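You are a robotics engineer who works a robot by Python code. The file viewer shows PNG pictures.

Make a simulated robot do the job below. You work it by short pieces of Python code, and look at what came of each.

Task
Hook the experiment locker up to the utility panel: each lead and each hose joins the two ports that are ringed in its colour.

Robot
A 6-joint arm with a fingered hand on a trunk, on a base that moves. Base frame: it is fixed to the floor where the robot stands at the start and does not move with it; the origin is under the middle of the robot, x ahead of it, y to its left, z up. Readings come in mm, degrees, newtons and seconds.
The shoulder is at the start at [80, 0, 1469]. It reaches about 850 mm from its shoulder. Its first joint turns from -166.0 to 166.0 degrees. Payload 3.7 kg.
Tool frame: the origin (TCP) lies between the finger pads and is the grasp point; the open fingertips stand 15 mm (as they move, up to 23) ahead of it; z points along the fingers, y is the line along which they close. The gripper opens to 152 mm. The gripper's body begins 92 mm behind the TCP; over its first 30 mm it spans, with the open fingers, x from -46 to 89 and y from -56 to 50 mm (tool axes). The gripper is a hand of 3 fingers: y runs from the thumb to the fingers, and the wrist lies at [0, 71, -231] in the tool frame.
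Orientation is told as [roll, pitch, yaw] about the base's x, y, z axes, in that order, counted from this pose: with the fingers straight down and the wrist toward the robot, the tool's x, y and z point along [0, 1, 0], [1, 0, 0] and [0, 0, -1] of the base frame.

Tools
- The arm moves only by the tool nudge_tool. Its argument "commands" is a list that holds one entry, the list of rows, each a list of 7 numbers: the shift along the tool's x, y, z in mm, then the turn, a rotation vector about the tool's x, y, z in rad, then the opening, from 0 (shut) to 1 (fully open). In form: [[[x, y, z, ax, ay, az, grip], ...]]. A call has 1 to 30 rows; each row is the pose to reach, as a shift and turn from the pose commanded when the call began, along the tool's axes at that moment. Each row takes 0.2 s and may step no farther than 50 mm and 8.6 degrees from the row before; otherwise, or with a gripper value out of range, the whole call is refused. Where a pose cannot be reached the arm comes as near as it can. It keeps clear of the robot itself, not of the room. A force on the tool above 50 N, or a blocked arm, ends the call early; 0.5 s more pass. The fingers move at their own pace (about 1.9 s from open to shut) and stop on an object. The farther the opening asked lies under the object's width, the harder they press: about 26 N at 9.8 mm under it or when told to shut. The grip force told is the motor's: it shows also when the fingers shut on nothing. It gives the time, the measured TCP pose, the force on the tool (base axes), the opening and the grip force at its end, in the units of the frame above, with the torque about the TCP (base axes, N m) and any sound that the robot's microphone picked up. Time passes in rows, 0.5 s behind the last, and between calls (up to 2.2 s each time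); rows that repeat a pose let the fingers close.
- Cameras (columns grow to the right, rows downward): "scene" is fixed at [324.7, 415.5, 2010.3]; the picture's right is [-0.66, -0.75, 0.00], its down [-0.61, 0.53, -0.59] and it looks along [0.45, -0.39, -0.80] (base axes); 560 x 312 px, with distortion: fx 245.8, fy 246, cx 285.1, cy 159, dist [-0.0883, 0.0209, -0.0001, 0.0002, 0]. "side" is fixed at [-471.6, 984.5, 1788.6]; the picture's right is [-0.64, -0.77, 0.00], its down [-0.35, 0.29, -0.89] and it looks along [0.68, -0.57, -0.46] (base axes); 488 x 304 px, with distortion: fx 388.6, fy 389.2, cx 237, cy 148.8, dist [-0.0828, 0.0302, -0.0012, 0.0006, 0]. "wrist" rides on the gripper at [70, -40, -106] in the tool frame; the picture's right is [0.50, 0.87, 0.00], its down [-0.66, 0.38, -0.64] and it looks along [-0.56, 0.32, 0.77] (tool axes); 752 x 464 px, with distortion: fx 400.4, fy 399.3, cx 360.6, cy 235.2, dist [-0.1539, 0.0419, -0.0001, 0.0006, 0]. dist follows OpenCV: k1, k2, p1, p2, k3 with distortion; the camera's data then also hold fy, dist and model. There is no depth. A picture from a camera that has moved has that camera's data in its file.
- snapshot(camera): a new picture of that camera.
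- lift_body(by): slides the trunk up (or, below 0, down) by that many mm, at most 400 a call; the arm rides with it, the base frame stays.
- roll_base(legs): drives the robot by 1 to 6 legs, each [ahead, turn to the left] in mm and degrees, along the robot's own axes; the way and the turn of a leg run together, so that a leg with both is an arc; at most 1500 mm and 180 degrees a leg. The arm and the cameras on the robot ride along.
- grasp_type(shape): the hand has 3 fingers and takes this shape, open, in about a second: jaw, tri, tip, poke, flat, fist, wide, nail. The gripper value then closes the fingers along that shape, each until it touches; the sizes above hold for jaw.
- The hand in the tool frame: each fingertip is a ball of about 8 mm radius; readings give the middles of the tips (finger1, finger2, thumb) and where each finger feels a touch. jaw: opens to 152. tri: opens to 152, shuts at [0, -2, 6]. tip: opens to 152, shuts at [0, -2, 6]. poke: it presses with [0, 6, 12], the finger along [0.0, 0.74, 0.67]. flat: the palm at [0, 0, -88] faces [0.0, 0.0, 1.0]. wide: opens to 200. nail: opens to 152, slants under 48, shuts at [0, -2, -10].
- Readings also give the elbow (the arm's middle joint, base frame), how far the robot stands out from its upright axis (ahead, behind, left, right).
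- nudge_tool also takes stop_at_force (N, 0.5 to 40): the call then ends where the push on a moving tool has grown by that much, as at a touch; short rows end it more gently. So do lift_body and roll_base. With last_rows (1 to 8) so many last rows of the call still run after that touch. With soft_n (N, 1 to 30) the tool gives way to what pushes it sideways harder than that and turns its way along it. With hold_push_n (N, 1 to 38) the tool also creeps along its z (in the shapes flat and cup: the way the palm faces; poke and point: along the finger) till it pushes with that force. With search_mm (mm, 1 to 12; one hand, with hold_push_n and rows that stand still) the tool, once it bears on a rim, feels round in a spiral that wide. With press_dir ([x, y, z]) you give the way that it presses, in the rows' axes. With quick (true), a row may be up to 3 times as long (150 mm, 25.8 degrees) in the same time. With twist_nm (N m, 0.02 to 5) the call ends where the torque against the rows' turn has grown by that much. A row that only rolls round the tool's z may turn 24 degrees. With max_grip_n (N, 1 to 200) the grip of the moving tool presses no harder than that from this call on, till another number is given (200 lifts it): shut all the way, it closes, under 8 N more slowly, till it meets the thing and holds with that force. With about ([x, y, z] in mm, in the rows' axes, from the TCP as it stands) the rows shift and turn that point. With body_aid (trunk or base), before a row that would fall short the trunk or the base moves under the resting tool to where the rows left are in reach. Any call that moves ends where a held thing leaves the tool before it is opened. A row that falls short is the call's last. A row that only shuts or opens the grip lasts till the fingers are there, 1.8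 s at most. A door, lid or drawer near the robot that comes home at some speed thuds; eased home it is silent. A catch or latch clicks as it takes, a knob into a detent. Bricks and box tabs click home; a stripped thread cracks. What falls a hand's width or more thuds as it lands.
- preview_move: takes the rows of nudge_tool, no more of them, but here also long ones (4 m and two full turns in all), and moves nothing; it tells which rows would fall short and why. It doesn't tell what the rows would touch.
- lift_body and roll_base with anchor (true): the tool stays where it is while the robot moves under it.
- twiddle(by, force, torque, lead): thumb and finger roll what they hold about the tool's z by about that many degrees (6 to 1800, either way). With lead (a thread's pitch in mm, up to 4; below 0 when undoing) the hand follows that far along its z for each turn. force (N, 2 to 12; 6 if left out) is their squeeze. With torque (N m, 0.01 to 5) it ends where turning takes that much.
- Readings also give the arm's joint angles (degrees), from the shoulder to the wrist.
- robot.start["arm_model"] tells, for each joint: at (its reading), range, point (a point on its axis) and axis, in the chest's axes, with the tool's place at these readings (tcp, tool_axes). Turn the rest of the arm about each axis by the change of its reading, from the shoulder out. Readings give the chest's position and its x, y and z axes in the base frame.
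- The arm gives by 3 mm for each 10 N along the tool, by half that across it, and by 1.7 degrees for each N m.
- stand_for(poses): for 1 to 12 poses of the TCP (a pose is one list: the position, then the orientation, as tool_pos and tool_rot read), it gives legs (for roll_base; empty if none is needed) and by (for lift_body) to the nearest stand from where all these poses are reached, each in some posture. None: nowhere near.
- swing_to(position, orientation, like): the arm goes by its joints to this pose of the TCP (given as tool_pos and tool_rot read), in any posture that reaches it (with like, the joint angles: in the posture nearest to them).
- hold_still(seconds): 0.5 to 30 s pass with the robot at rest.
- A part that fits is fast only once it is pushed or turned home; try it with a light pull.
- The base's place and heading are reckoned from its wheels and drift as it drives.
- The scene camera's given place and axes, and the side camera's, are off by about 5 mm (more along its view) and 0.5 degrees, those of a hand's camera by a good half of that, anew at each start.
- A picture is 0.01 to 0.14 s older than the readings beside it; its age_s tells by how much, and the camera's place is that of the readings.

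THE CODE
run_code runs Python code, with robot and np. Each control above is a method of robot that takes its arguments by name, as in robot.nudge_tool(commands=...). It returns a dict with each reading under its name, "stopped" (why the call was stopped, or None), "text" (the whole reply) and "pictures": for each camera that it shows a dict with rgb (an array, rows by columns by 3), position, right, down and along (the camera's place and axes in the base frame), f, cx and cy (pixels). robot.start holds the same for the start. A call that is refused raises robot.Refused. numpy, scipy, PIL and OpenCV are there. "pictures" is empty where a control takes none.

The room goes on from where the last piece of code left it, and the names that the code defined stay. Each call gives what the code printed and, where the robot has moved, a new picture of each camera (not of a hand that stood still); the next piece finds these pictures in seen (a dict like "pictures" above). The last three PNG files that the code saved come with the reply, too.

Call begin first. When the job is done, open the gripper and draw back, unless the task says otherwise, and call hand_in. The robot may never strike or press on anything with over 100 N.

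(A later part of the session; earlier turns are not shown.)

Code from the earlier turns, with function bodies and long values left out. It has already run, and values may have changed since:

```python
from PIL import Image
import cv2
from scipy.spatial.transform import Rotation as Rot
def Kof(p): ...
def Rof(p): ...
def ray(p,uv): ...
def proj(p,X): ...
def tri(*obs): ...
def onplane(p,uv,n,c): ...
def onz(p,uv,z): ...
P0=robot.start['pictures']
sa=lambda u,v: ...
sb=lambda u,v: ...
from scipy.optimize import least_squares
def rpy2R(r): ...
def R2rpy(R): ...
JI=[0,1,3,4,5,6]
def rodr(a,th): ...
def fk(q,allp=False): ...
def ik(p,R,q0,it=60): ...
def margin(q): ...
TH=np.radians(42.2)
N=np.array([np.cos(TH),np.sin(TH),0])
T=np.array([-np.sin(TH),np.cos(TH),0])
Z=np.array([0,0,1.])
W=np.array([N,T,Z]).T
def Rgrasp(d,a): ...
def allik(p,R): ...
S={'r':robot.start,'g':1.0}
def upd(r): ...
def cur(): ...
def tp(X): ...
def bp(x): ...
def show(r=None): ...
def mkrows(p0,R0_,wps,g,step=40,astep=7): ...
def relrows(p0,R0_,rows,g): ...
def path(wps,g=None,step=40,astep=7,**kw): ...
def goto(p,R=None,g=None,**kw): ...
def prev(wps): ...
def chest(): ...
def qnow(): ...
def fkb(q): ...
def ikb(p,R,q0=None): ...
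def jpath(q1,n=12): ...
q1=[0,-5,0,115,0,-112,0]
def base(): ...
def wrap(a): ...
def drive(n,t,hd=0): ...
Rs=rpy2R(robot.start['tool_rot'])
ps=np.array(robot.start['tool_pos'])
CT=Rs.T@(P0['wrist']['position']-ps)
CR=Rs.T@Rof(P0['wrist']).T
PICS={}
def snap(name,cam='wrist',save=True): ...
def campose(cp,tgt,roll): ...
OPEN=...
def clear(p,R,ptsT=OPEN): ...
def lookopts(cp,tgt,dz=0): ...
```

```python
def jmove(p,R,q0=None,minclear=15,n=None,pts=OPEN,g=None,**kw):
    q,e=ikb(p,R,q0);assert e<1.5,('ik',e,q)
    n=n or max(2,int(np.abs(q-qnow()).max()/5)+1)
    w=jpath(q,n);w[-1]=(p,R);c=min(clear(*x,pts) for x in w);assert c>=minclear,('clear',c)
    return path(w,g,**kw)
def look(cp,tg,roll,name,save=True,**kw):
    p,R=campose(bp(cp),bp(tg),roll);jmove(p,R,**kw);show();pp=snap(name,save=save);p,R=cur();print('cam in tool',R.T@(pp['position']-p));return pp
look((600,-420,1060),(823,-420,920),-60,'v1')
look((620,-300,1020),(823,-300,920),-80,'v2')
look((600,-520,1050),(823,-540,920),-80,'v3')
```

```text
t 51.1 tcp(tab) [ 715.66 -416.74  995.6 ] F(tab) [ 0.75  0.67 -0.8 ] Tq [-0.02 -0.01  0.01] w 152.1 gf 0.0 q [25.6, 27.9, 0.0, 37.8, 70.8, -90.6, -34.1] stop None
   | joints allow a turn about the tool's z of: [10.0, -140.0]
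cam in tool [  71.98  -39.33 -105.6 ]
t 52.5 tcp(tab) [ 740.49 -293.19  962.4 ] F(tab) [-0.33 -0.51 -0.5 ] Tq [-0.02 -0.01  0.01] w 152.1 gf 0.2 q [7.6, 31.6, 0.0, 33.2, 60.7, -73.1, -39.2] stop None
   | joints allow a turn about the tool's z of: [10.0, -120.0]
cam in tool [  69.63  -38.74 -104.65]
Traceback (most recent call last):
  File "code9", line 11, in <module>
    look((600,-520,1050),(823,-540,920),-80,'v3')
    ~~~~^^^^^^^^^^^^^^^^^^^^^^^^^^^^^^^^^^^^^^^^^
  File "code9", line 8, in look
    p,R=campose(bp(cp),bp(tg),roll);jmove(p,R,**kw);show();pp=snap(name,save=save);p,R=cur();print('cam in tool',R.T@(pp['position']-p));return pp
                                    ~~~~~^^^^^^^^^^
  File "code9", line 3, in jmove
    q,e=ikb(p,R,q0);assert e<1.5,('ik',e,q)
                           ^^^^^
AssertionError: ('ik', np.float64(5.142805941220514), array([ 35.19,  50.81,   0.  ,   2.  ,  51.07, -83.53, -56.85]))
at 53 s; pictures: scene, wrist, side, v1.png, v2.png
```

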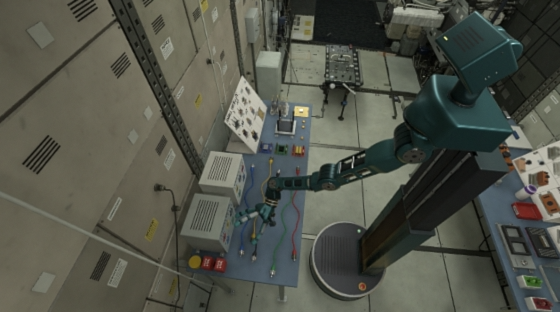

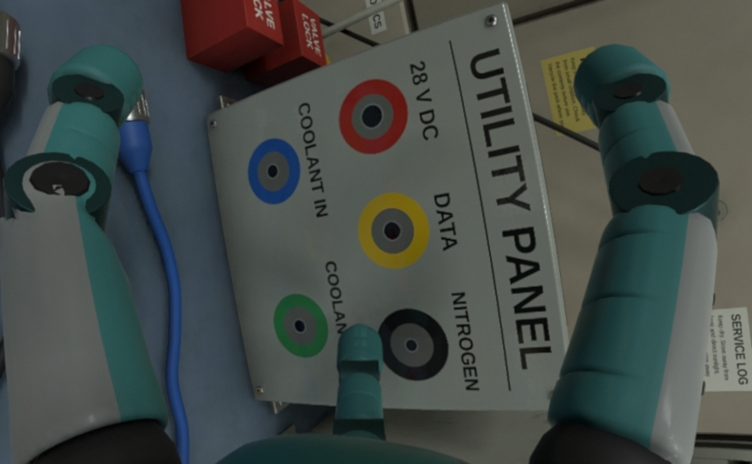

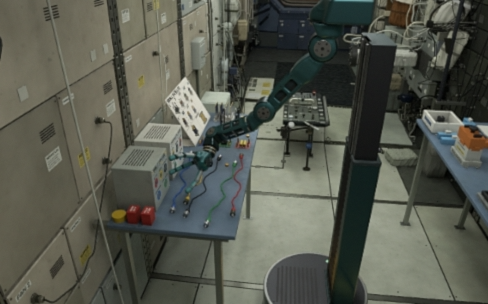

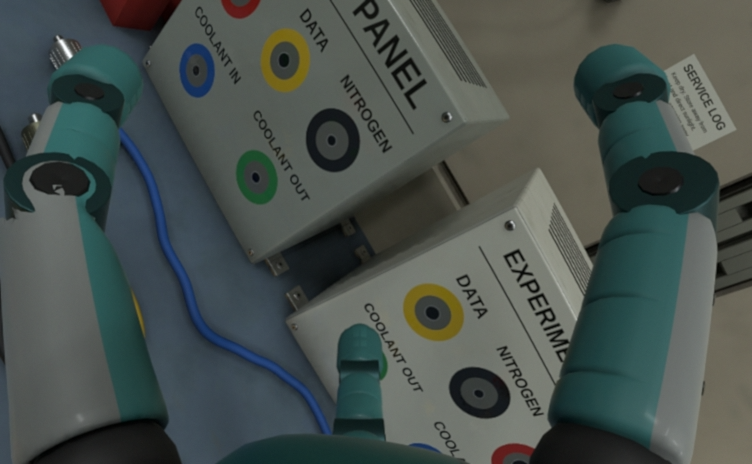

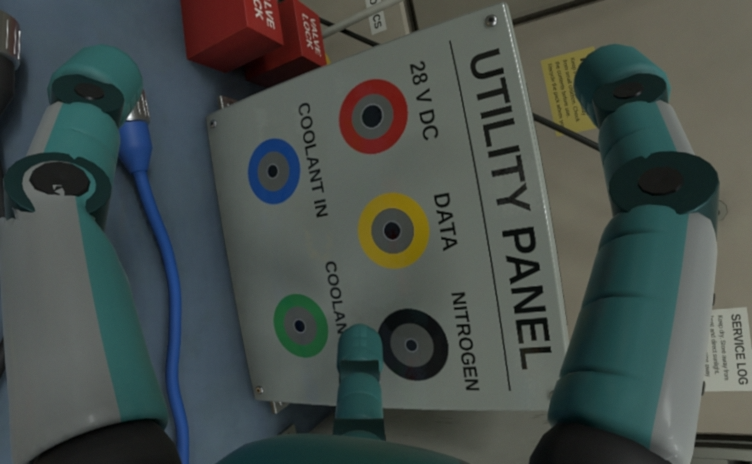

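```python
p,R=cur()
q=qnow();q[3]+=35;q[1]-=8;q[5]-=10
w=jpath(q,6);print([round(clear(*x)) for x in w],tp(w[-1][0]))
path(w);show()
upd(robot.lift_body(by=-80));show()
for cp,tg in [((620,-520,1020),(823,-540,920)),((620,-230,1050),(690,-210,837)),((540,-230,1050),(560,-180,837)),((540,-650,1050),(580,-660,837)),((620,-680,1050),(700,-720,837))]:
    print(cp);[print('  ',o) for o in lookopts(cp,tg)]
```

```text
[24, 17, 13, 11, 31, 58] [ 741.88 -275.6  1095.25]
t 54.3 tcp(tab) [ 743.8  -274.06 1096.9 ] F(tab) [ 0.79 -0.17 -0.2 ] Tq [-0.01 -0.01  0.01] w 152.1 gf 0.1 q [7.4, 23.6, 0.0, 67.9, 60.7, -82.6, -39.2] stop None
   | joints allow a turn about the tool's z of: [70.0, -110.0]
t 55.9 tcp(tab) [ 742.86 -273.61 1017.5 ] F(tab) [-0.56 -0.17  0.4 ] Tq [ 0.04 -0.03 -0.02] w 152.1 gf 0.1 q [7.5, 23.5, 0.0, 68.0, 60.7, -82.8, -39.2] stop None
(620, -520, 1020)
   (-180, 6, 11, [5, 37, 69, -35, -104, -61])
   (-160, 9, 7, [12, 39, 68, -17, -108, -55])
   (-140, 15, 6, [19, 40, 64, 2, -109, -48])
   (-120, 22, 8, [26, 40, 58, 20, -107, -42])
   (-100, 30, 13, [31, 39, 50, 37, -102, -39])
   (-80, 38, 18, [34, 39, 39, 54, -97, -39])
   (-60, 46, 14, [36, 43, 16, 71, -92, -47])
   (100, 21, 37, [-11, 26, 50, -106, -78, -55])
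   (120, 14, 32, [-10, 28, 58, -87, -83, -61])
   (140, 9, 25, [-6, 32, 64, -69, -90, -64])
   (160, 6, 18, [-1, 35, 68, -52, -97, -64])
(620, -230, 1050)
   (-80, 37, 4, [-3, 41, 40, 53, -111, 9])
   (-60, 31, 14, [-1, 27, 62, 66, -101, 26])
   (-40, 27, 31, [-2, 16, 76, 73, -84, 37])
   (-20, 24, 54, [-7, 6, 85, 76, -61, 44])
   (0, 22, 58, [-16, 1, 89, 77, -33, 52])
   (20, 23, 58, [-28, 1, 89, 33, -4, 104])
   (40, 26, 29, [-38, 6, 84, 96, 26, 49])
(540, -230, 1050)
   (-80, 22, 5, [-2, 15, 75, 77, -110, 37])
   (-60, 22, 24, [-3, 4, 89, 80, -91, 48])
   (-40, 24, 48, [-8, -6, 99, 80, -67, 58])
   (-20, 26, 41, [-20, -12, 106, 71, -38, 73])
   (0, 30, 28, [-36, -12, 108, 7, -16, 144])
   (80, 46, 20, [-52, 23, 76, -63, -95, -120])
   (100, 48, 9, [-48, 34, 59, -58, -106, -109])
   (120, 48, 2, [-43, 46, 38, -48, -113, -93])
(540, -650, 1050)
   (-20, 25, 4, [59, 18, 74, 71, -111, 37])
   (0, 23, 22, [59, 7, 88, 75, -93, 48])
   (20, 23, 45, [54, -3, 98, 74, -70, 58])
   (40, 23, 43, [43, -9, 104, 66, -42, 72])
   (60, 25, 41, [28, -10, 106, 16, -18, 128])
   (100, 32, 32, [9, 3, 95, -66, -56, -140])
   (120, 35, 39, [8, 14, 84, -69, -76, -130])
   (140, 38, 24, [10, 25, 69, -68, -91, -119])
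   (160, 41, 12, [13, 37, 50, -63, -103, -106])
(620, -680, 1050)
   (-40, 29, 23, [52, 30, 51, 74, -92, 20])
   (-20, 25, 42, [50, 18, 67, 82, -73, 30])
   (0, 24, 65, [44, 10, 76, 89, -50, 36])
   (20, 25, 64, [34, 6, 80, 100, -22, 36])
   (80, 40, 59, [11, 23, 62, -87, -56, -109])
   (100, 47, 41, [10, 37, 43, -82, -73, -99])
at 56 s; pictures: scene, wrist, side
```

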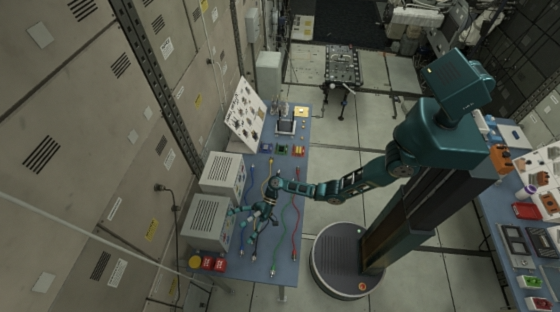

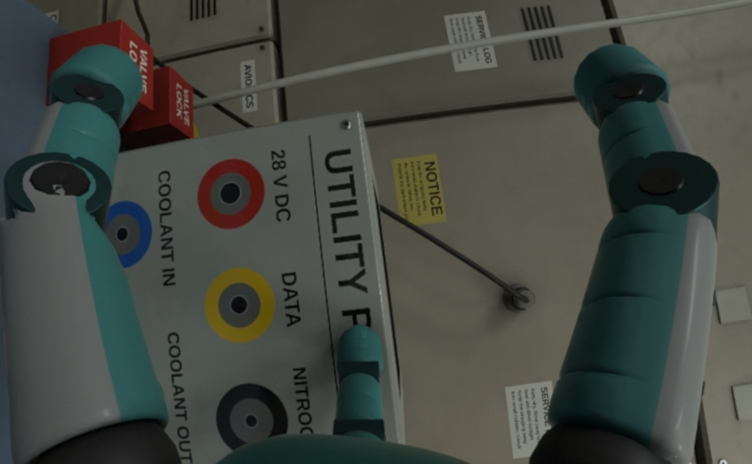

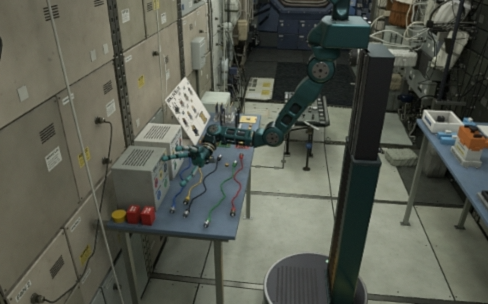

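```python
snap('v3',save=False)
p,R=cur();goto(p-50*N+10*Z);show()
look((600,-520,1040),(823,-540,920),-80,'v4',minclear=25)
look((620,-680,1070),(700,-720,837),-30,'v5',minclear=25)
look((540,-650,1070),(580,-660,837),-10,'v6',minclear=25)
```

```text
t 56.8 tcp(tab) [ 693.09 -275.19 1027.3 ] F(tab) [-0.65  0.32  0.8 ] Tq [-0.01  0.01 -0.04] w 152.1 gf 0.1 q [8.3, 14.0, 0.0, 84.9, 60.2, -87.1, -33.2] stop None
   | joints allow a turn about the tool's z of: [190.0, -120.0]
t 58.8 tcp(tab) [ 720.75 -525.16  980.8 ] F(tab) [-0.17 -0.79 -0.4 ] Tq [-0.02 -0.04  0.01] w 152.1 gf 0.0 q [35.5, 34.4, 0.0, 51.5, 54.3, -104.8, -32.2] stop None
   | joints allow a turn about the tool's z of: [40.0, -140.0]
cam in tool [  69.76  -40.9  -104.87]
t 62.0 tcp(tab) [ 670.9  -701.48  944.  ] F(tab) [-0.94  0.45  0.  ] Tq [0.01 0.   0.01] w 152.1 gf 0.0 q [51.6, 21.9, 0.0, 65.8, 77.2, -84.2, 32.0] stop None
   | joints allow a turn about the tool's z of: [110.0, -230.0]
cam in tool [  71.09  -40.07 -108.58]
t 63.5 tcp(tab) [ 568.17 -655.03  937.8 ] F(tab) [-0.34 -0.23 -0.5 ] Tq [ 0.01  0.03 -0.01] w 152.1 gf 0.2 q [59.3, 11.7, 0.0, 85.9, 73.9, -103.8, 47.3] stop None
   | joints allow a turn about the tool's z of: [120.0, -30.0]
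cam in tool [  70.55  -40.74 -104.6 ]
at 63 s; pictures: scene, wrist, side, v4.png, v5.png, v6.png
```

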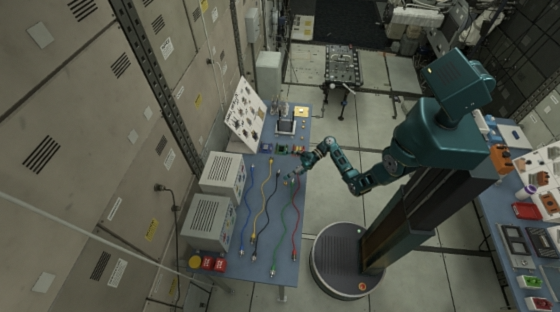

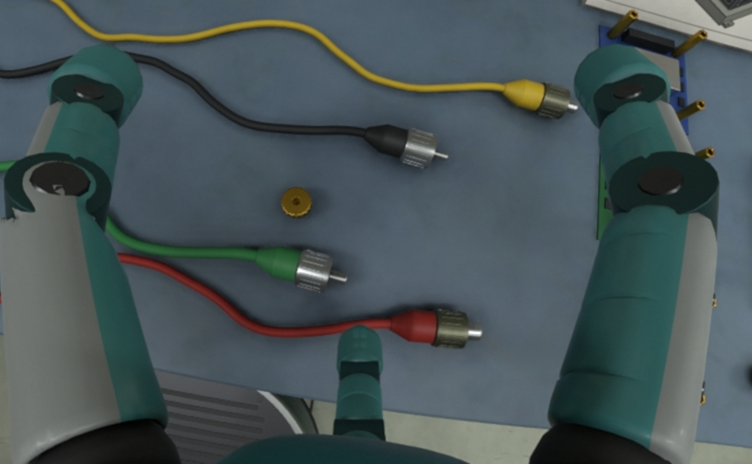

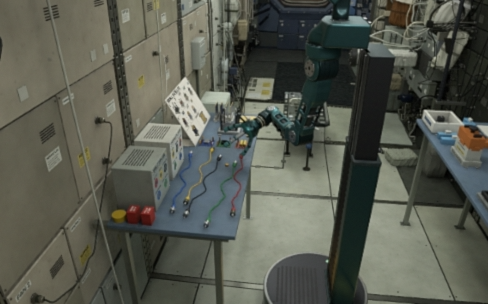

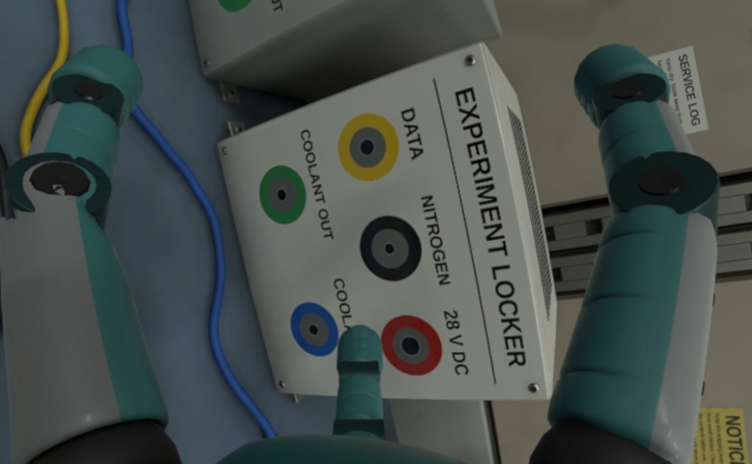

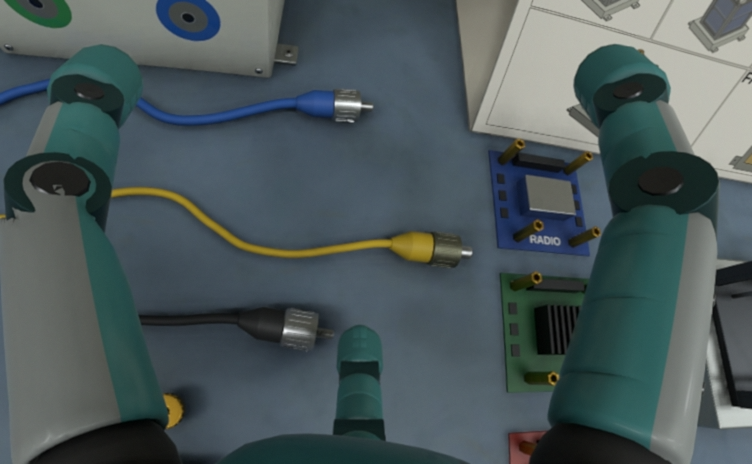

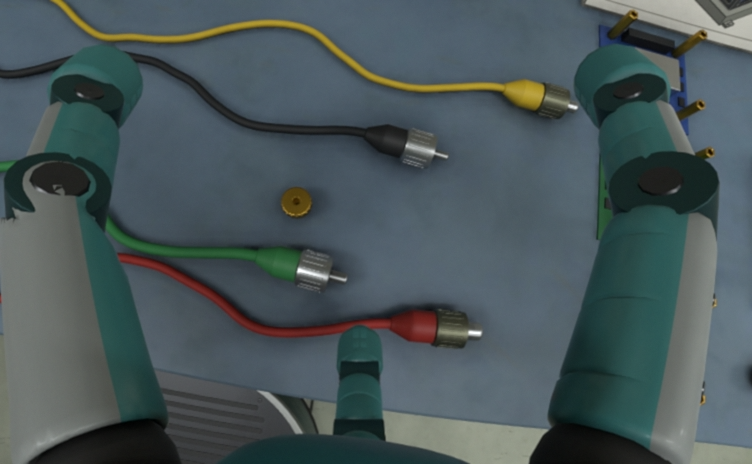

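```python
from PIL import ImageDraw
def crop(p,u,v,w,h,s,name=None,gamma=1.0,grid=0,marks=None):
    a=p['rgb'] if isinstance(p,dict) else p
    x0,y0=int(u-w/2),int(v-h/2)
    if gamma!=1: a=(255*(a/255.)**gamma).astype(np.uint8)
    im=Image.fromarray(a).crop((x0,y0,x0+w,y0+h)).resize((w*s,h*s),Image.BICUBIC)
    d=ImageDraw.Draw(im)
    if grid:
        for x in range((x0//grid+1)*grid,x0+w,grid):
            X=(x-x0+.5)*s;d.line([X,0,X,8],fill='cyan');d.text((X+2,8),str(x),fill='cyan')
        for y in range((y0//grid+1)*grid,y0+h,grid):
            Y=(y-y0+.5)*s;d.line([0,Y,8,Y],fill='cyan');d.text((10,Y-5),str(y),fill='cyan')
    if marks is not None:
        for m in marks:
            X,Y=(m[0]-x0+.5)*s,(m[1]-y0+.5)*s;d.ellipse([X-2,Y-2,X+2,Y+2],fill='magenta')
    if name: im.save(name)
    return im
crop(PICS['v6'],380,290,260,140,5,'a.png',0.8,20)
crop(PICS['v5'],350,215,260,290,4,'b.png',0.8,20)
crop(PICS['v3'],235,250,120,200,6,'c.png',0.7,20)
```

```text
at 63 s; pictures: a.png, b.png, c.png
```

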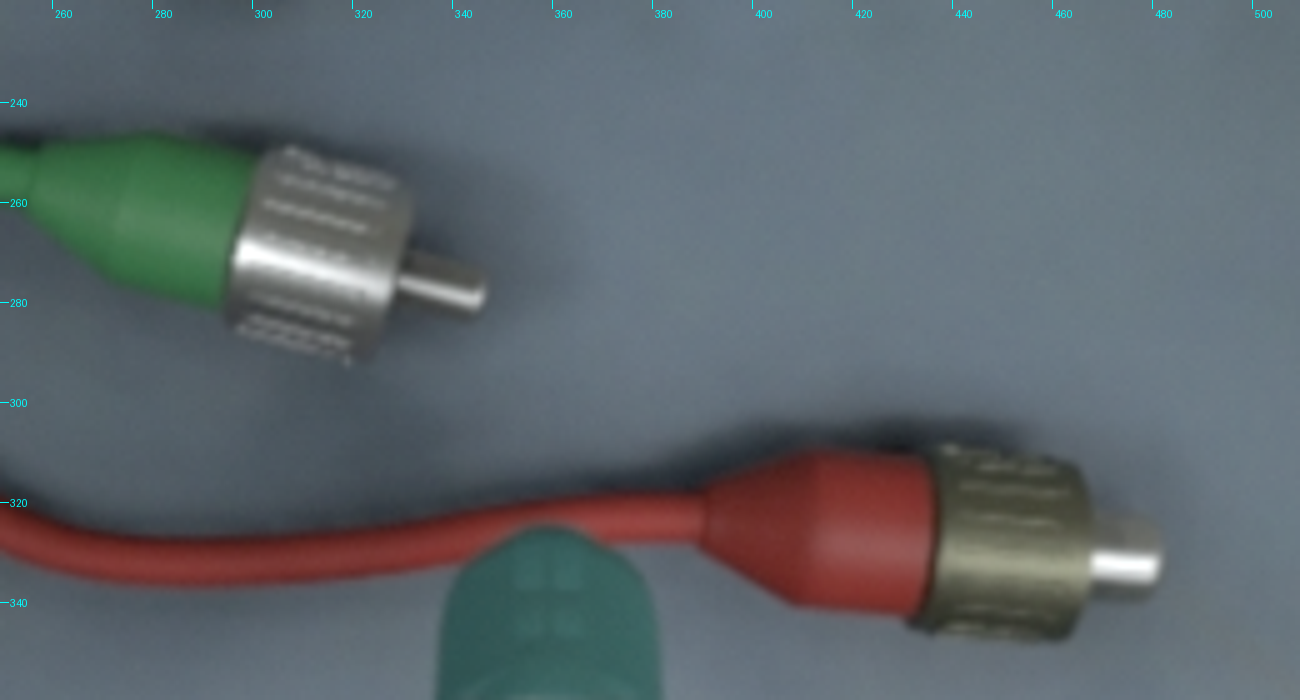

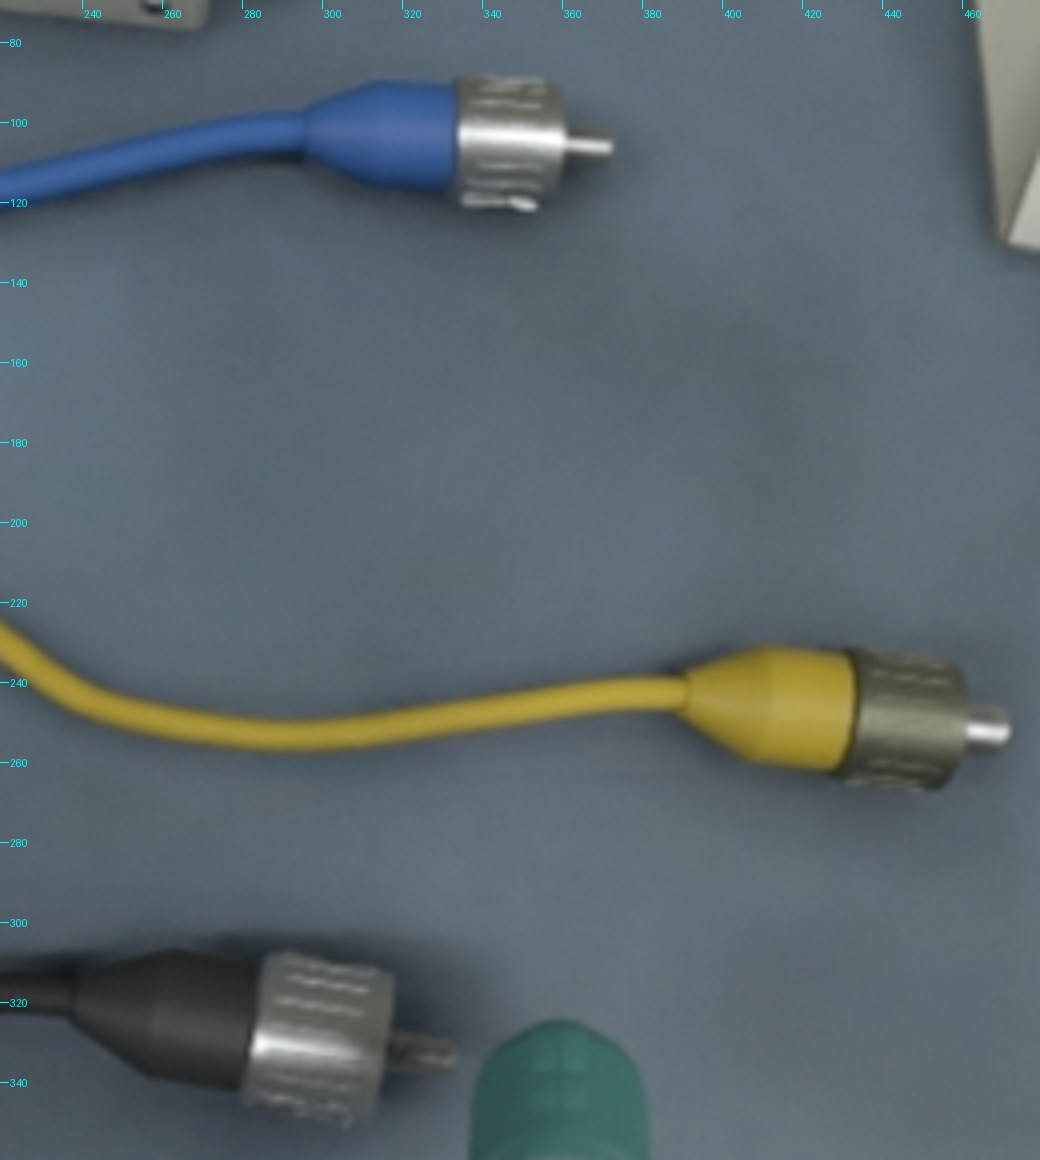

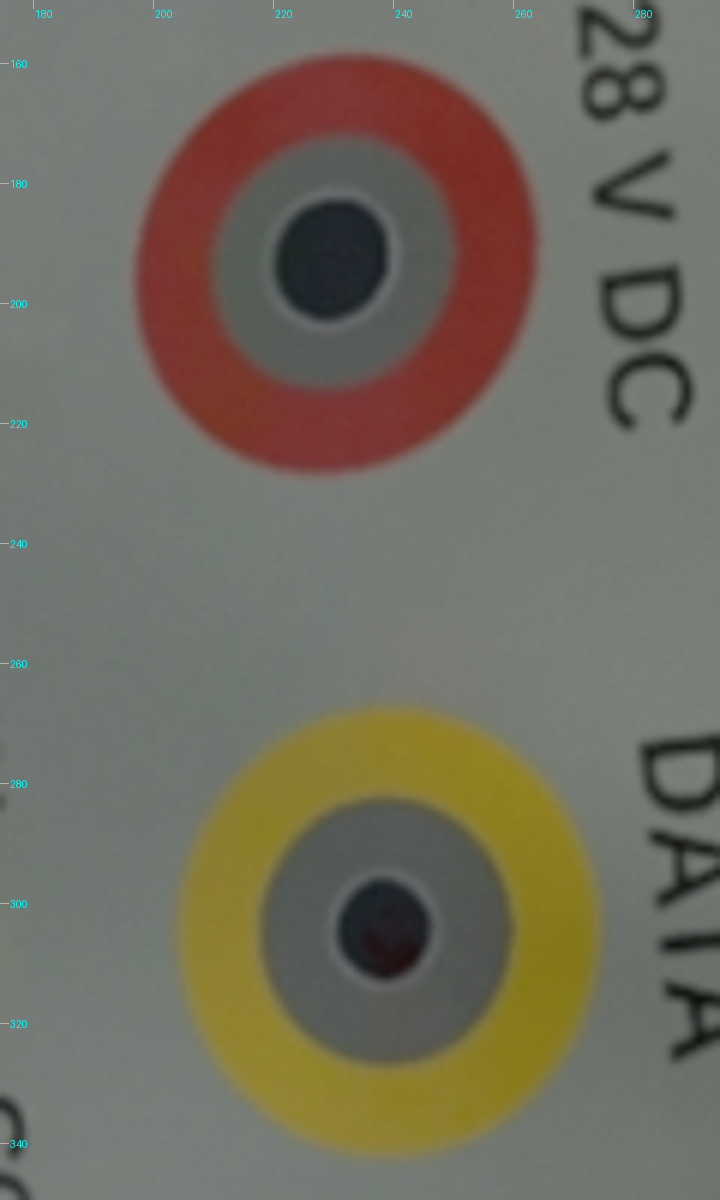

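```python
from scipy.ndimage import map_coordinates
obs={'v0':{'Lg':(286,88),'Ly':(342,118),'Lk':(312,167),'Lb':(249,161),'Lr':(288,209)},
'v1':{'Ub':(196,69),'Uy':(284,60),'Uk':(331,140),'Ug':(256,177),'Ly':(432,312),'Lk':(478,393)},
'v2':{'Ur':(372,116),'Ub':(273,171),'Uy':(392,230),'Ug':(300,326),'Uk':(411,345)},
'v3':{'Ur':(230,193),'Uy':(238,304),'Ub':(121,234),'Uk':(251,420)},
'v4':{'Ly':(367,147),'Lg':(281,194),'Lk':(389,248),'Lb':(313,329),'Lr':(411,345)}}
PORT={}
for k in sorted({k for o in obs.values() for k in o}):
    X,e=tri(*[(PICS[v],o[k]) for v,o in obs.items() if k in o]);PORT[k]=X;print(k,tp(X),e)
for k,(a,b) in {'yel tip':((472,252),(577,107)),'blk tip':((334,333),(448,156)),'blk collar c':((299,328),(419,148)),'yel boot end':((390,243),(503,88))}.items():
    X,e=tri((PICS['v5'],a),(PICS['v6'],b));print(k,tp(X),e)
TC=dict(position=np.array([70.3,-40.2,-106]),right=CR[:,0],down=CR[:,1],along=CR[:,2],f=400.4,fy=399.3,cx=360.6,cy=235.2,dist=P0['wrist']['dist'])
u1=np.array([np.cos(np.radians(30)),.5,0]);n1=np.array([.5,-np.cos(np.radians(30)),0])
for name,uv,off in [('knuckle',(537,197),12),('j2',(452,153),9),('tip',(408,172),0),('open knuckle',(660,180),12),('open j2',(628,88),9),('open tip',(613,72),0),('base',(570,440),0)]:
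    X=onplane(TC,uv,n1,off);print(name,X@u1,X[2])
print(proj(TC,[[14.7,9.1,6],[-14.9,10,6.3],[0,-18,6],[72.8,41.7,6.2]]))
```

```text
Lb [ 820.36 -597.88  871.66] [1.3 1.3]
Lg [ 820.64 -501.33  872.25] [0.38 0.38]
Lk [ 822.24 -550.12  941.65] [2.32 2.01 0.68]
Lr [ 824.24 -613.12  940.48] [1.34 1.34]
Ly [ 822.55 -487.72  941.83] [2.07 2.01 0.43]
Ub [ 818.78 -251.6   874.  ] [2.5  1.15 1.42]
Ug [ 819.51 -347.72  874.31] [1.71 1.71]
Uk [ 819.41 -361.46  943.18] [1.98 1.35 0.79]
Ur [ 839.95 -231.26  934.14] [0.05 0.05]
Uy [ 820.91 -299.13  942.56] [1.97 1.06 1.04]
yel tip [ 693.96 -792.34  839.28] [1.61 1.61]
blk tip [ 639.84 -706.54  835.41] [0.79 0.79]
blk collar c [ 641.53 -687.01  835.2 ] [0.13 0.13]
yel boot end [ 697.39 -739.34  834.38] [1.24 1.24]
knuckle 49.447758171980496 -39.26063049105342
j2 35.85323940823393 -3.5465327425675497
tip 18.964829773178188 12.57289063517139
open knuckle 70.31387331795406 -48.28374365794556
open j2 83.76597324509348 -10.729990493360773
open tip 91.76999343894119 15.4582725873248
base 38.19787032363352 -82.56471290681392
[[405.96 185.59]
 [363.48 243.77]
 [313.1  183.54]
 [603.09  92.65]]
at 63 s; pictures: none, as the robot has not moved
```

```python
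look((540,-430,1120),(640,-430,837),-30,'v7',minclear=25)
look((540,-230,1070),(570,-190,837),-50,'v8',minclear=25)
look((620,-240,1070),(700,-220,837),-50,'v9',minclear=25)
```

```text
t 66.0 tcp(tab) [ 591.92 -426.97  995.4 ] F(tab) [-0.4  -0.44 -0.1 ] Tq [0.02 0.01 0.01] w 152.1 gf 0.2 q [32.0, -3.1, 0.0, 111.3, 77.9, -96.3, 51.9] stop None
   | joints allow a turn about the tool's z of: [100.0, -50.0]
cam in tool [  70.91  -41.05 -106.05]
t 68.0 tcp(tab) [ 560.83 -202.37  939.7 ] F(tab) [-0.12 -0.43  0.6 ] Tq [0.01 0.02 0.03] w 152.1 gf 0.2 q [-4.8, -1.8, 0.0, 99.8, 76.1, -80.7, 56.7] stop None
   | joints allow a turn about the tool's z of: [80.0, -250.0]
cam in tool [  70.71  -40.98 -105.57]
t 69.4 tcp(tab) [ 669.38 -223.19  944.7 ] F(tab) [ 0.09 -0.49  0.2 ] Tq [-0.05  0.02 -0.02] w 152.1 gf 0.1 q [0.0, 19.7, 0.0, 74.3, 70.2, -93.8, 35.0] stop None
   | joints allow a turn about the tool's z of: [110.0, -220.0]
cam in tool [  68.61  -40.84 -106.11]
at 69 s; pictures: scene, wrist, side, v7.png, v8.png, v9.png
```

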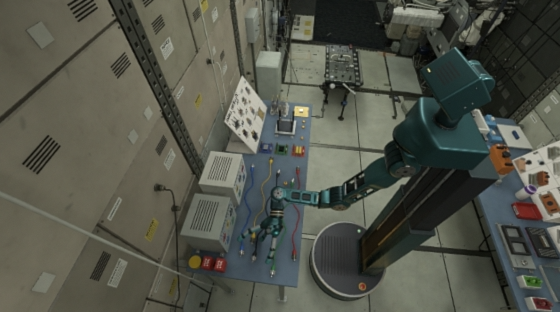

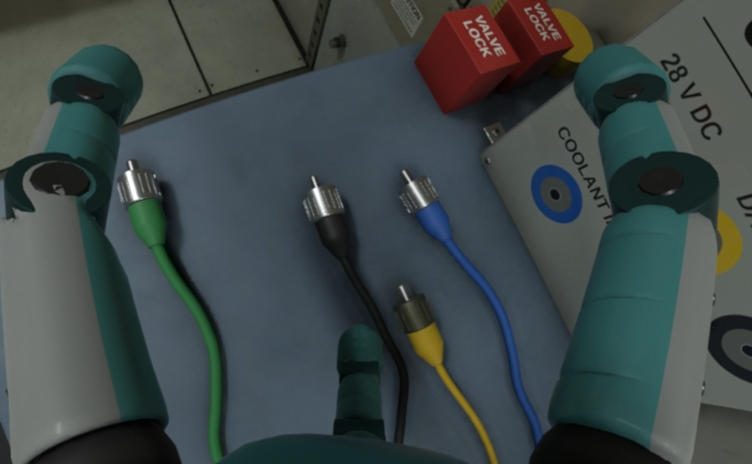

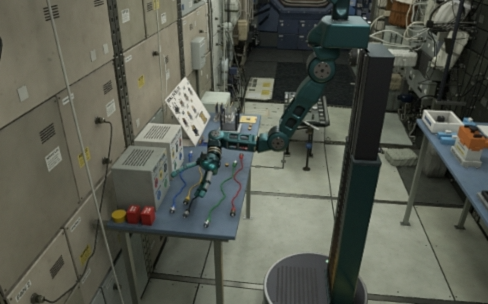

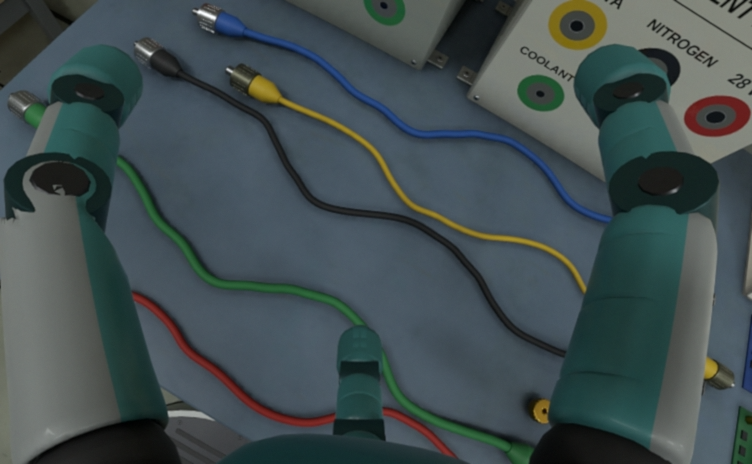

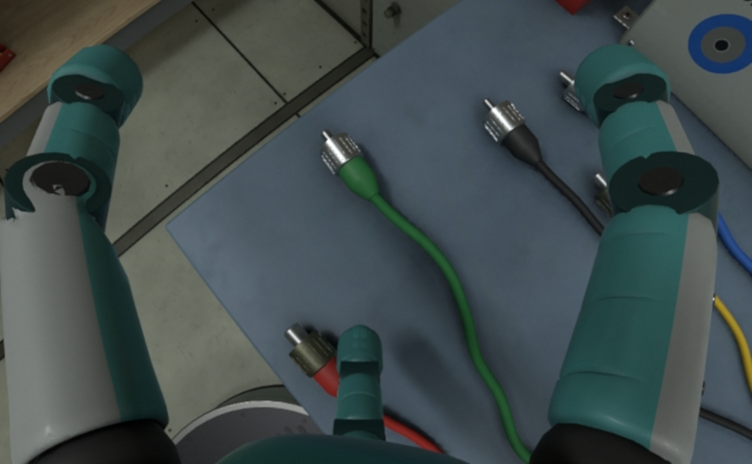

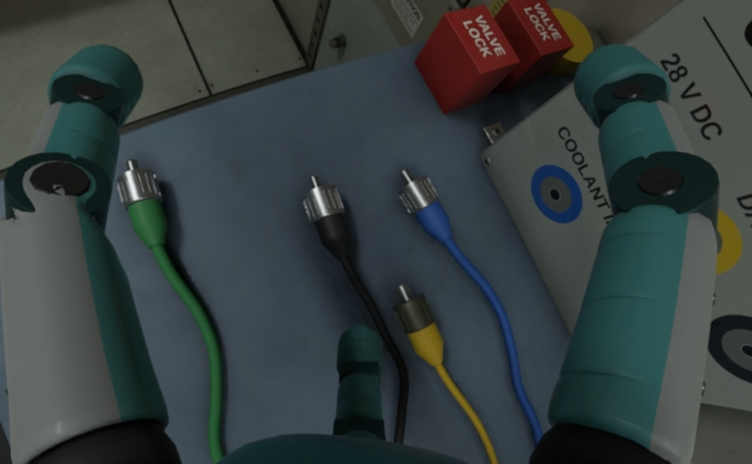

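```python
def ringfit(p,uv,Rr=17.0,n=None,c=None,span=3.5,it=3):
    # returns centre pixel, radius, edge pixels
    n=N if n is None else n;c=821 if c is None else c
    e1=np.cross(Z,n);e1/=np.linalg.norm(e1);e2=np.cross(n,e1)
    C=onplane(p,uv,n,c);img=p['rgb'].astype(float)
    for _ in range(it):
        an=np.linspace(0,2*np.pi,72,endpoint=False);rs=np.linspace(Rr-span,Rr+span,57)
        D=np.cos(an)[:,None]*e1+np.sin(an)[:,None]*e2
        X=C+D[:,None,:]*rs[None,:,None];U=proj(p,X.reshape(-1,3))
        V=np.stack([map_coordinates(img[...,k],[U[:,1],U[:,0]],order=1,mode='constant',cval=np.nan) for k in range(3)],-1).reshape(72,57,3)
        vin=V[:,:10].mean(1);vout=V[:,-10:].mean(1)
        mi=np.nanmedian(vin,0);mo=np.nanmedian(vout,0);dv=mo-mi
        ok=(np.linalg.norm(vin-mi,axis=1)<0.35*np.linalg.norm(dv))&(np.linalg.norm(vout-mo,axis=1)<0.35*np.linalg.norm(dv))
        d=vout-vin;f=np.einsum('ijk,ik->ij',V-vin[:,None],d)/(d*d).sum(1)[:,None]
        re=rs[-1]-np.clip(f,0,1).mean(1)*(rs[-1]-rs[0]);ok&=np.isfinite(re)
        if ok.sum()<20:return None
        xy=np.c_[np.cos(an),np.sin(an)][ok]*re[ok,None]
        s=least_squares(lambda x:np.linalg.norm(xy-x[:2],axis=1)-x[2],[0,0,Rr],loss='soft_l1',f_scale=.15)
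        E=C+xy[:,:1]*e1+xy[:,1:]*e2;res=s.fun
        C=C+s.x[0]*e1+s.x[1]*e2;Rr=s.x[2]
    return dict(uv=proj(p,C)[0],r=Rr,n=int(ok.sum()),rms=float(res.std()),edge=proj(p,E[np.abs(res)<0.5]),C=C)
obs['v7']={'Ug':(384,7),'Ly':(577,25),'Lg':(541,93),'Lr':(716,117)}
obs['v8']={'Ub':(722,45)};obs['v9']={'Ub':(556,194)}
RF={}
for v,o in obs.items():
    for k,uv in o.items():
        f=ringfit(PICS[v],uv)
        if f: RF[v,k]=f;print(v,k,f['uv'],round(f['r'],2),f['n'],round(f['rms'],2),tp(f['C']))
```

```text
v0 Lg [285.15  88.13] 19.87 72 0.06 [ 821.   -502.39  870.8 ]
v0 Ly [342.06 118.41] 19.81 72 0.05 [ 821.   -488.4   940.62]
v0 Lk [312.81 167.49] 19.78 72 0.07 [ 821.   -550.26  940.75]
v0 Lr [288.1  209.75] 19.71 72 0.09 [ 821.   -611.95  940.92]
v1 Uy [283.91  60.17] 19.95 72 0.04 [ 821.   -299.05  944.56]
v1 Uk [331.39 140.23] 19.96 72 0.05 [ 821.   -361.08  944.67]
v1 Ug [255.58 177.18] 19.93 72 0.06 [ 821.   -347.19  874.81]
v1 Ly [432.09 312.51] 19.92 72 0.06 [ 821.   -487.1   944.85]
v1 Lk [478.47 392.97] 19.93 72 0.06 [ 821.   -549.13  944.94]
v2 Ur [371.59 116.09] 20.24 72 0.04 [ 821.   -237.19  941.4 ]
v2 Ub [272.5  170.96] 20.19 72 0.06 [ 821.   -251.3   870.66]
v2 Uy [391.72 230.52] 20.22 72 0.05 [ 821.   -299.97  941.37]
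v2 Ug [299.36 325.62] 20.17 72 0.05 [ 821.   -348.37  870.67]
v2 Uk [411.02 344.8 ] 20.21 61 0.05 [ 821.   -362.7   941.33]
v3 Ur [229.89 193.  ] 20.18 72 0.04 [ 821.   -236.82  941.78]
v3 Uy [238.56 304.66] 20.17 72 0.05 [ 821.   -299.41  941.69]
v3 Uk [250.85 420.28] 20.16 51 0.06 [ 821.   -361.95  941.61]
v4 Ly [366.87 146.95] 19.96 72 0.03 [ 821.   -487.48  942.43]
v4 Lg [281.42 194.6 ] 19.91 72 0.07 [ 821.   -501.69  872.67]
v4 Lk [389.18 248.35] 19.96 72 0.04 [ 821.   -549.56  942.58]
v4 Lb [313.29 329.3 ] 19.9 64 0.07 [ 821.   -597.63  872.92]
v7 Ug [383.58   4.93] 19.83 41 0.06 [ 821.   -347.38  875.25]
v7 Ly [576.45  25.38] 19.75 58 0.05 [ 821.   -486.7   945.05]
v7 Lg [539.85  93.38] 19.74 72 0.08 [ 821.   -500.44  875.64]
v7 Lr [714.88 116.68] 19.7 60 0.07 [ 821.   -609.58  945.16]
v8 Ub [721.3   44.82] 19.94 52 0.05 [ 821.   -251.06  874.24]
at 69 s; pictures: none, as the robot has not moved
```

```python
for v,k in (('v0','Lb'),('v9','Ub'),('v3','Ub')):
    f=ringfit(PICS[v],obs[v][k],Rr=20,span=2.5)
    if f: RF[v,k]=f;print(v,k,f['n'],f['rms'])
CT0=np.array([70.3,-40.2,-106.]);CR0=CR.copy()
def toolest(p):
    pt,Rt=p['tool'];R2=Rof(p).T@CR0.T;p2=p['position']-R2@CT0
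    Rm=Rt@Rot.from_rotvec(Rot.from_matrix(Rt.T@R2).as_rotvec()/2).as_matrix()
    return (pt+p2)/2,Rm
for v in obs:
    p=PICS[v];pt,Rt=p['tool'];print(v,Rt.T@(p['position']-pt),np.degrees(Rot.from_matrix(CR0.T@Rt.T@Rof(p).T).as_rotvec()))
def camof(pt,Rt,ct,cr):
    Rc=Rt@cr;d=dict(TC);d.update(position=pt+Rt@ct,right=Rc[:,0],down=Rc[:,1],along=Rc[:,2]);return d
def undist(uvs):
    x=cv2.undistortPointsIter(np.array(uvs,float)[:,None,:],Kof(TC),np.array(TC['dist'],float),None,None,(3,100,1e-9))[:,0,:];return np.c_[x,np.ones(len(x))]
def BA(views):
    keys=sorted(PORT);E={(v,k):undist(f['edge'][::3]) for (v,k),f in RF.items() if v in views};TE={v:toolest(PICS[v]) for v in views}
    def unpack(x):
        ct=CT0+x[:3];cr=CR0@Rot.from_rotvec(np.radians(x[3:6])).as_matrix()
        a=np.radians(x[7]);n=np.cos(a)*N+np.sin(a)*T;t=np.cross(Z,n)
        P={k:bp([x[6],-420,0])+t*x[9+2*i]+Z*x[10+2*i] for i,k in enumerate(keys)}
        return ct,cr,n,P
    def res(x):
        ct,cr,n,P=unpack(x);out=[x[:3]/3,x[3:6]/0.35];cams={}
        for i,v in enumerate(views):
            d=x[29+6*i:35+6*i];out+=[d[:3]/0.7,d[3:]/0.1]
            Rt=Rot.from_rotvec(np.radians(d[3:])).as_matrix()@TE[v][1];cams[v]=(TE[v][0]+d[:3]+Rt@ct,Rt@cr)
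        for (v,k),e in E.items():
            o,Rc=cams[v];D=e@Rc.T;X=o+D*((n@(P[k]-o))/(D@n))[:,None]
            out.append((np.linalg.norm(X-P[k],axis=1)-x[8])/0.2)
        return np.concatenate(out)
    x0=np.r_[np.zeros(6),821,0,20,np.array([[tp(PORT[k])[1]+420,PORT[k][2]] for k in keys]).ravel(),np.zeros(6*len(views))]
    s=least_squares(res,x0);x=s.x;sd=np.sqrt(np.diag(np.linalg.inv(s.jac.T@s.jac)))
    print('he',x[:9],'\nsd',sd[:11]);print(x[29:].reshape(-1,6));print('rms',s.fun[6+6*len(views):].std()*.2)
    return unpack(x)
ct,cr,nf,PP=BA(list(obs))
for k in PP:print(k,tp(PP[k]))
```

```text
v0 Lb 72 0.05180346596349231
v9 Ub 72 0.06316725519796629
v3 Ub 41 0.07436324096917779
v0 [  68.61  -39.01 -107.59] [-0.03 -0.06 -0.07]
v1 [  71.98  -39.33 -105.6 ] [0.06 0.07 0.09]
v2 [  69.63  -38.74 -104.65] [ 0.15 -0.12 -0.03]
v3 [  70.26  -38.83 -107.07] [ 0.22 -0.05  0.1 ]
v4 [  69.76  -40.9  -104.87] [-0.06  0.23  0.01]
v7 [  70.91  -41.05 -106.05] [-0.02  0.02  0.01]
v8 [  70.71  -40.98 -105.57] [ 0.08  0.05 -0.02]
v9 [  68.61  -40.84 -106.11] [ 0.12  0.07 -0.14]
he [ -2.03   2.4   -1.89   0.08  -0.18   0.09 819.16   0.25  19.88] 
sd [0.5  0.53 0.81 0.08 0.07 0.09 0.93 0.08 0.05 0.99 0.85]
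[[-0.22 -0.81  0.31 -0.03  0.03 -0.05]
 [-0.15 -0.36 -0.41  0.04  0.05  0.04]
 [ 0.65  1.54  0.1  -0.04 -0.01  0.08]
 [ 0.06 -0.48  0.21 -0.01 -0.01  0.05]
 [-0.91  0.47 -0.53  0.05  0.05 -0.02]
 [-0.   -0.39 -0.01 -0.17 -0.04 -0.06]
 [ 0.41  0.03  0.16  0.01 -0.02 -0.01]
 [ 0.16  0.    0.16  0.   -0.01  0.  ]]
rms 0.06677687831155309
Lb [ 819.94 -599.71  871.8 ]
Lg [ 819.52 -503.75  872.2 ]
Lk [ 819.73 -551.85  941.89]
Lr [ 820.01 -613.84  941.68]
Ly [ 819.46 -489.92  942.09]
Ub [ 818.43 -254.62  873.08]
Ug [ 818.85 -350.17  872.71]
Uk [ 818.91 -364.31  942.39]
Ur [ 818.37 -240.9   942.75]
Uy [ 818.64 -302.56  942.56]
at 69 s; pictures: none, as the robot has not moved
```

```python
PORT={k:v.copy() for k,v in PP.items()}
TCc=camof(np.zeros(3),np.eye(3),ct,cr)
def cam(p):
    if isinstance(p,str):p=PICS[p]
    d=camof(*toolest(p),ct,cr);d['rgb']=p['rgb'];return d
for k,(a,b) in {'yel tip':((472,252),(577,107)),'blk tip':((334,333),(448,156)),'blk collar c':((299,328),(419,148)),'yel boot end':((390,243),(503,88))}.items():
    X,e=tri((cam('v5'),a),(cam('v6'),b));print(k,tp(X),e)
print(tp(tri((cam('v8'),(325,132)),(cam('v9'),(132,161)))[0]),tp(tri((cam('v8'),(487,100)),(cam('v9'),(313,177)))[0]))
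def ortho(p,n0,n1,t0,t1,z,s=4,name=None,gamma=.8,grid=10,marks=()):
    c=cam(p) if 'tool' in (PICS[p] if isinstance(p,str) else p) else p
    tt=t1-(np.arange(int((t1-t0)*s))+.5)/s;nn=n1-(np.arange(int((n1-n0)*s))+.5)/s
    G=np.stack(np.broadcast_arrays(nn[:,None],tt[None,:],z),-1).reshape(-1,3)@W.T
    Y=(G-c['position'])@Rof(c).T;x=Y[:,:2]/Y[:,2:];r2=(x**2).sum(1);k=c['dist'];f=1+k[0]*r2+k[1]*r2**2
    u=c['f']*(x[:,0]*f+2*k[2]*x[:,0]*x[:,1]+k[3]*(r2+2*x[:,0]**2))+c['cx'];v=c['fy']*(x[:,1]*f+k[2]*(r2+2*x[:,1]**2)+2*k[3]*x[:,0]*x[:,1])+c['cy']
    u[Y[:,2]<=0]=-9
    a=cv2.remap(c['rgb'],u.reshape(len(nn),-1).astype(np.float32),v.reshape(len(nn),-1).astype(np.float32),cv2.INTER_CUBIC)
    im=Image.fromarray((255*(a/255.)**gamma).astype(np.uint8));d=ImageDraw.Draw(im)
    for t in range(int(np.ceil(t0/grid))*grid,int(t1),grid): X=(t1-t)*s;d.line([X,0,X,8],fill='cyan');d.text((X+1,8),str(t),fill='cyan')
    for n in range(int(np.ceil(n0/grid))*grid,int(n1),grid): Yy=(n1-n)*s;d.line([0,Yy,8,Yy],fill='cyan');d.text((10,Yy-5),str(n),fill='cyan')
    for m in marks: X,Yy=(t1-m[1])*s,(n1-m[0])*s;d.ellipse([X-2,Yy-2,X+2,Yy+2],fill='magenta')
    if name:im.save(name)
    return im
ortho('v6',510,660,-750,-580,833.5,7,'a.png')
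ortho('v5',670,840,-810,-630,833.5,6,'b.png')
ortho('v9',570,840,-330,-90,833.5,4,'c.png')
```

```text
yel tip [ 692.35 -794.53  835.34] [0.63 0.63]
blk tip [ 637.78 -707.9   831.67] [0.06 0.06]
blk collar c [ 639.45 -688.17  831.71] [0.53 0.53]
yel boot end [ 695.42 -740.73  831.49] [0.4 0.4]
[ 596.03 -124.53  831.23] [ 691.48 -177.07  834.36]
at 69 s; pictures: a.png, b.png, c.png
```

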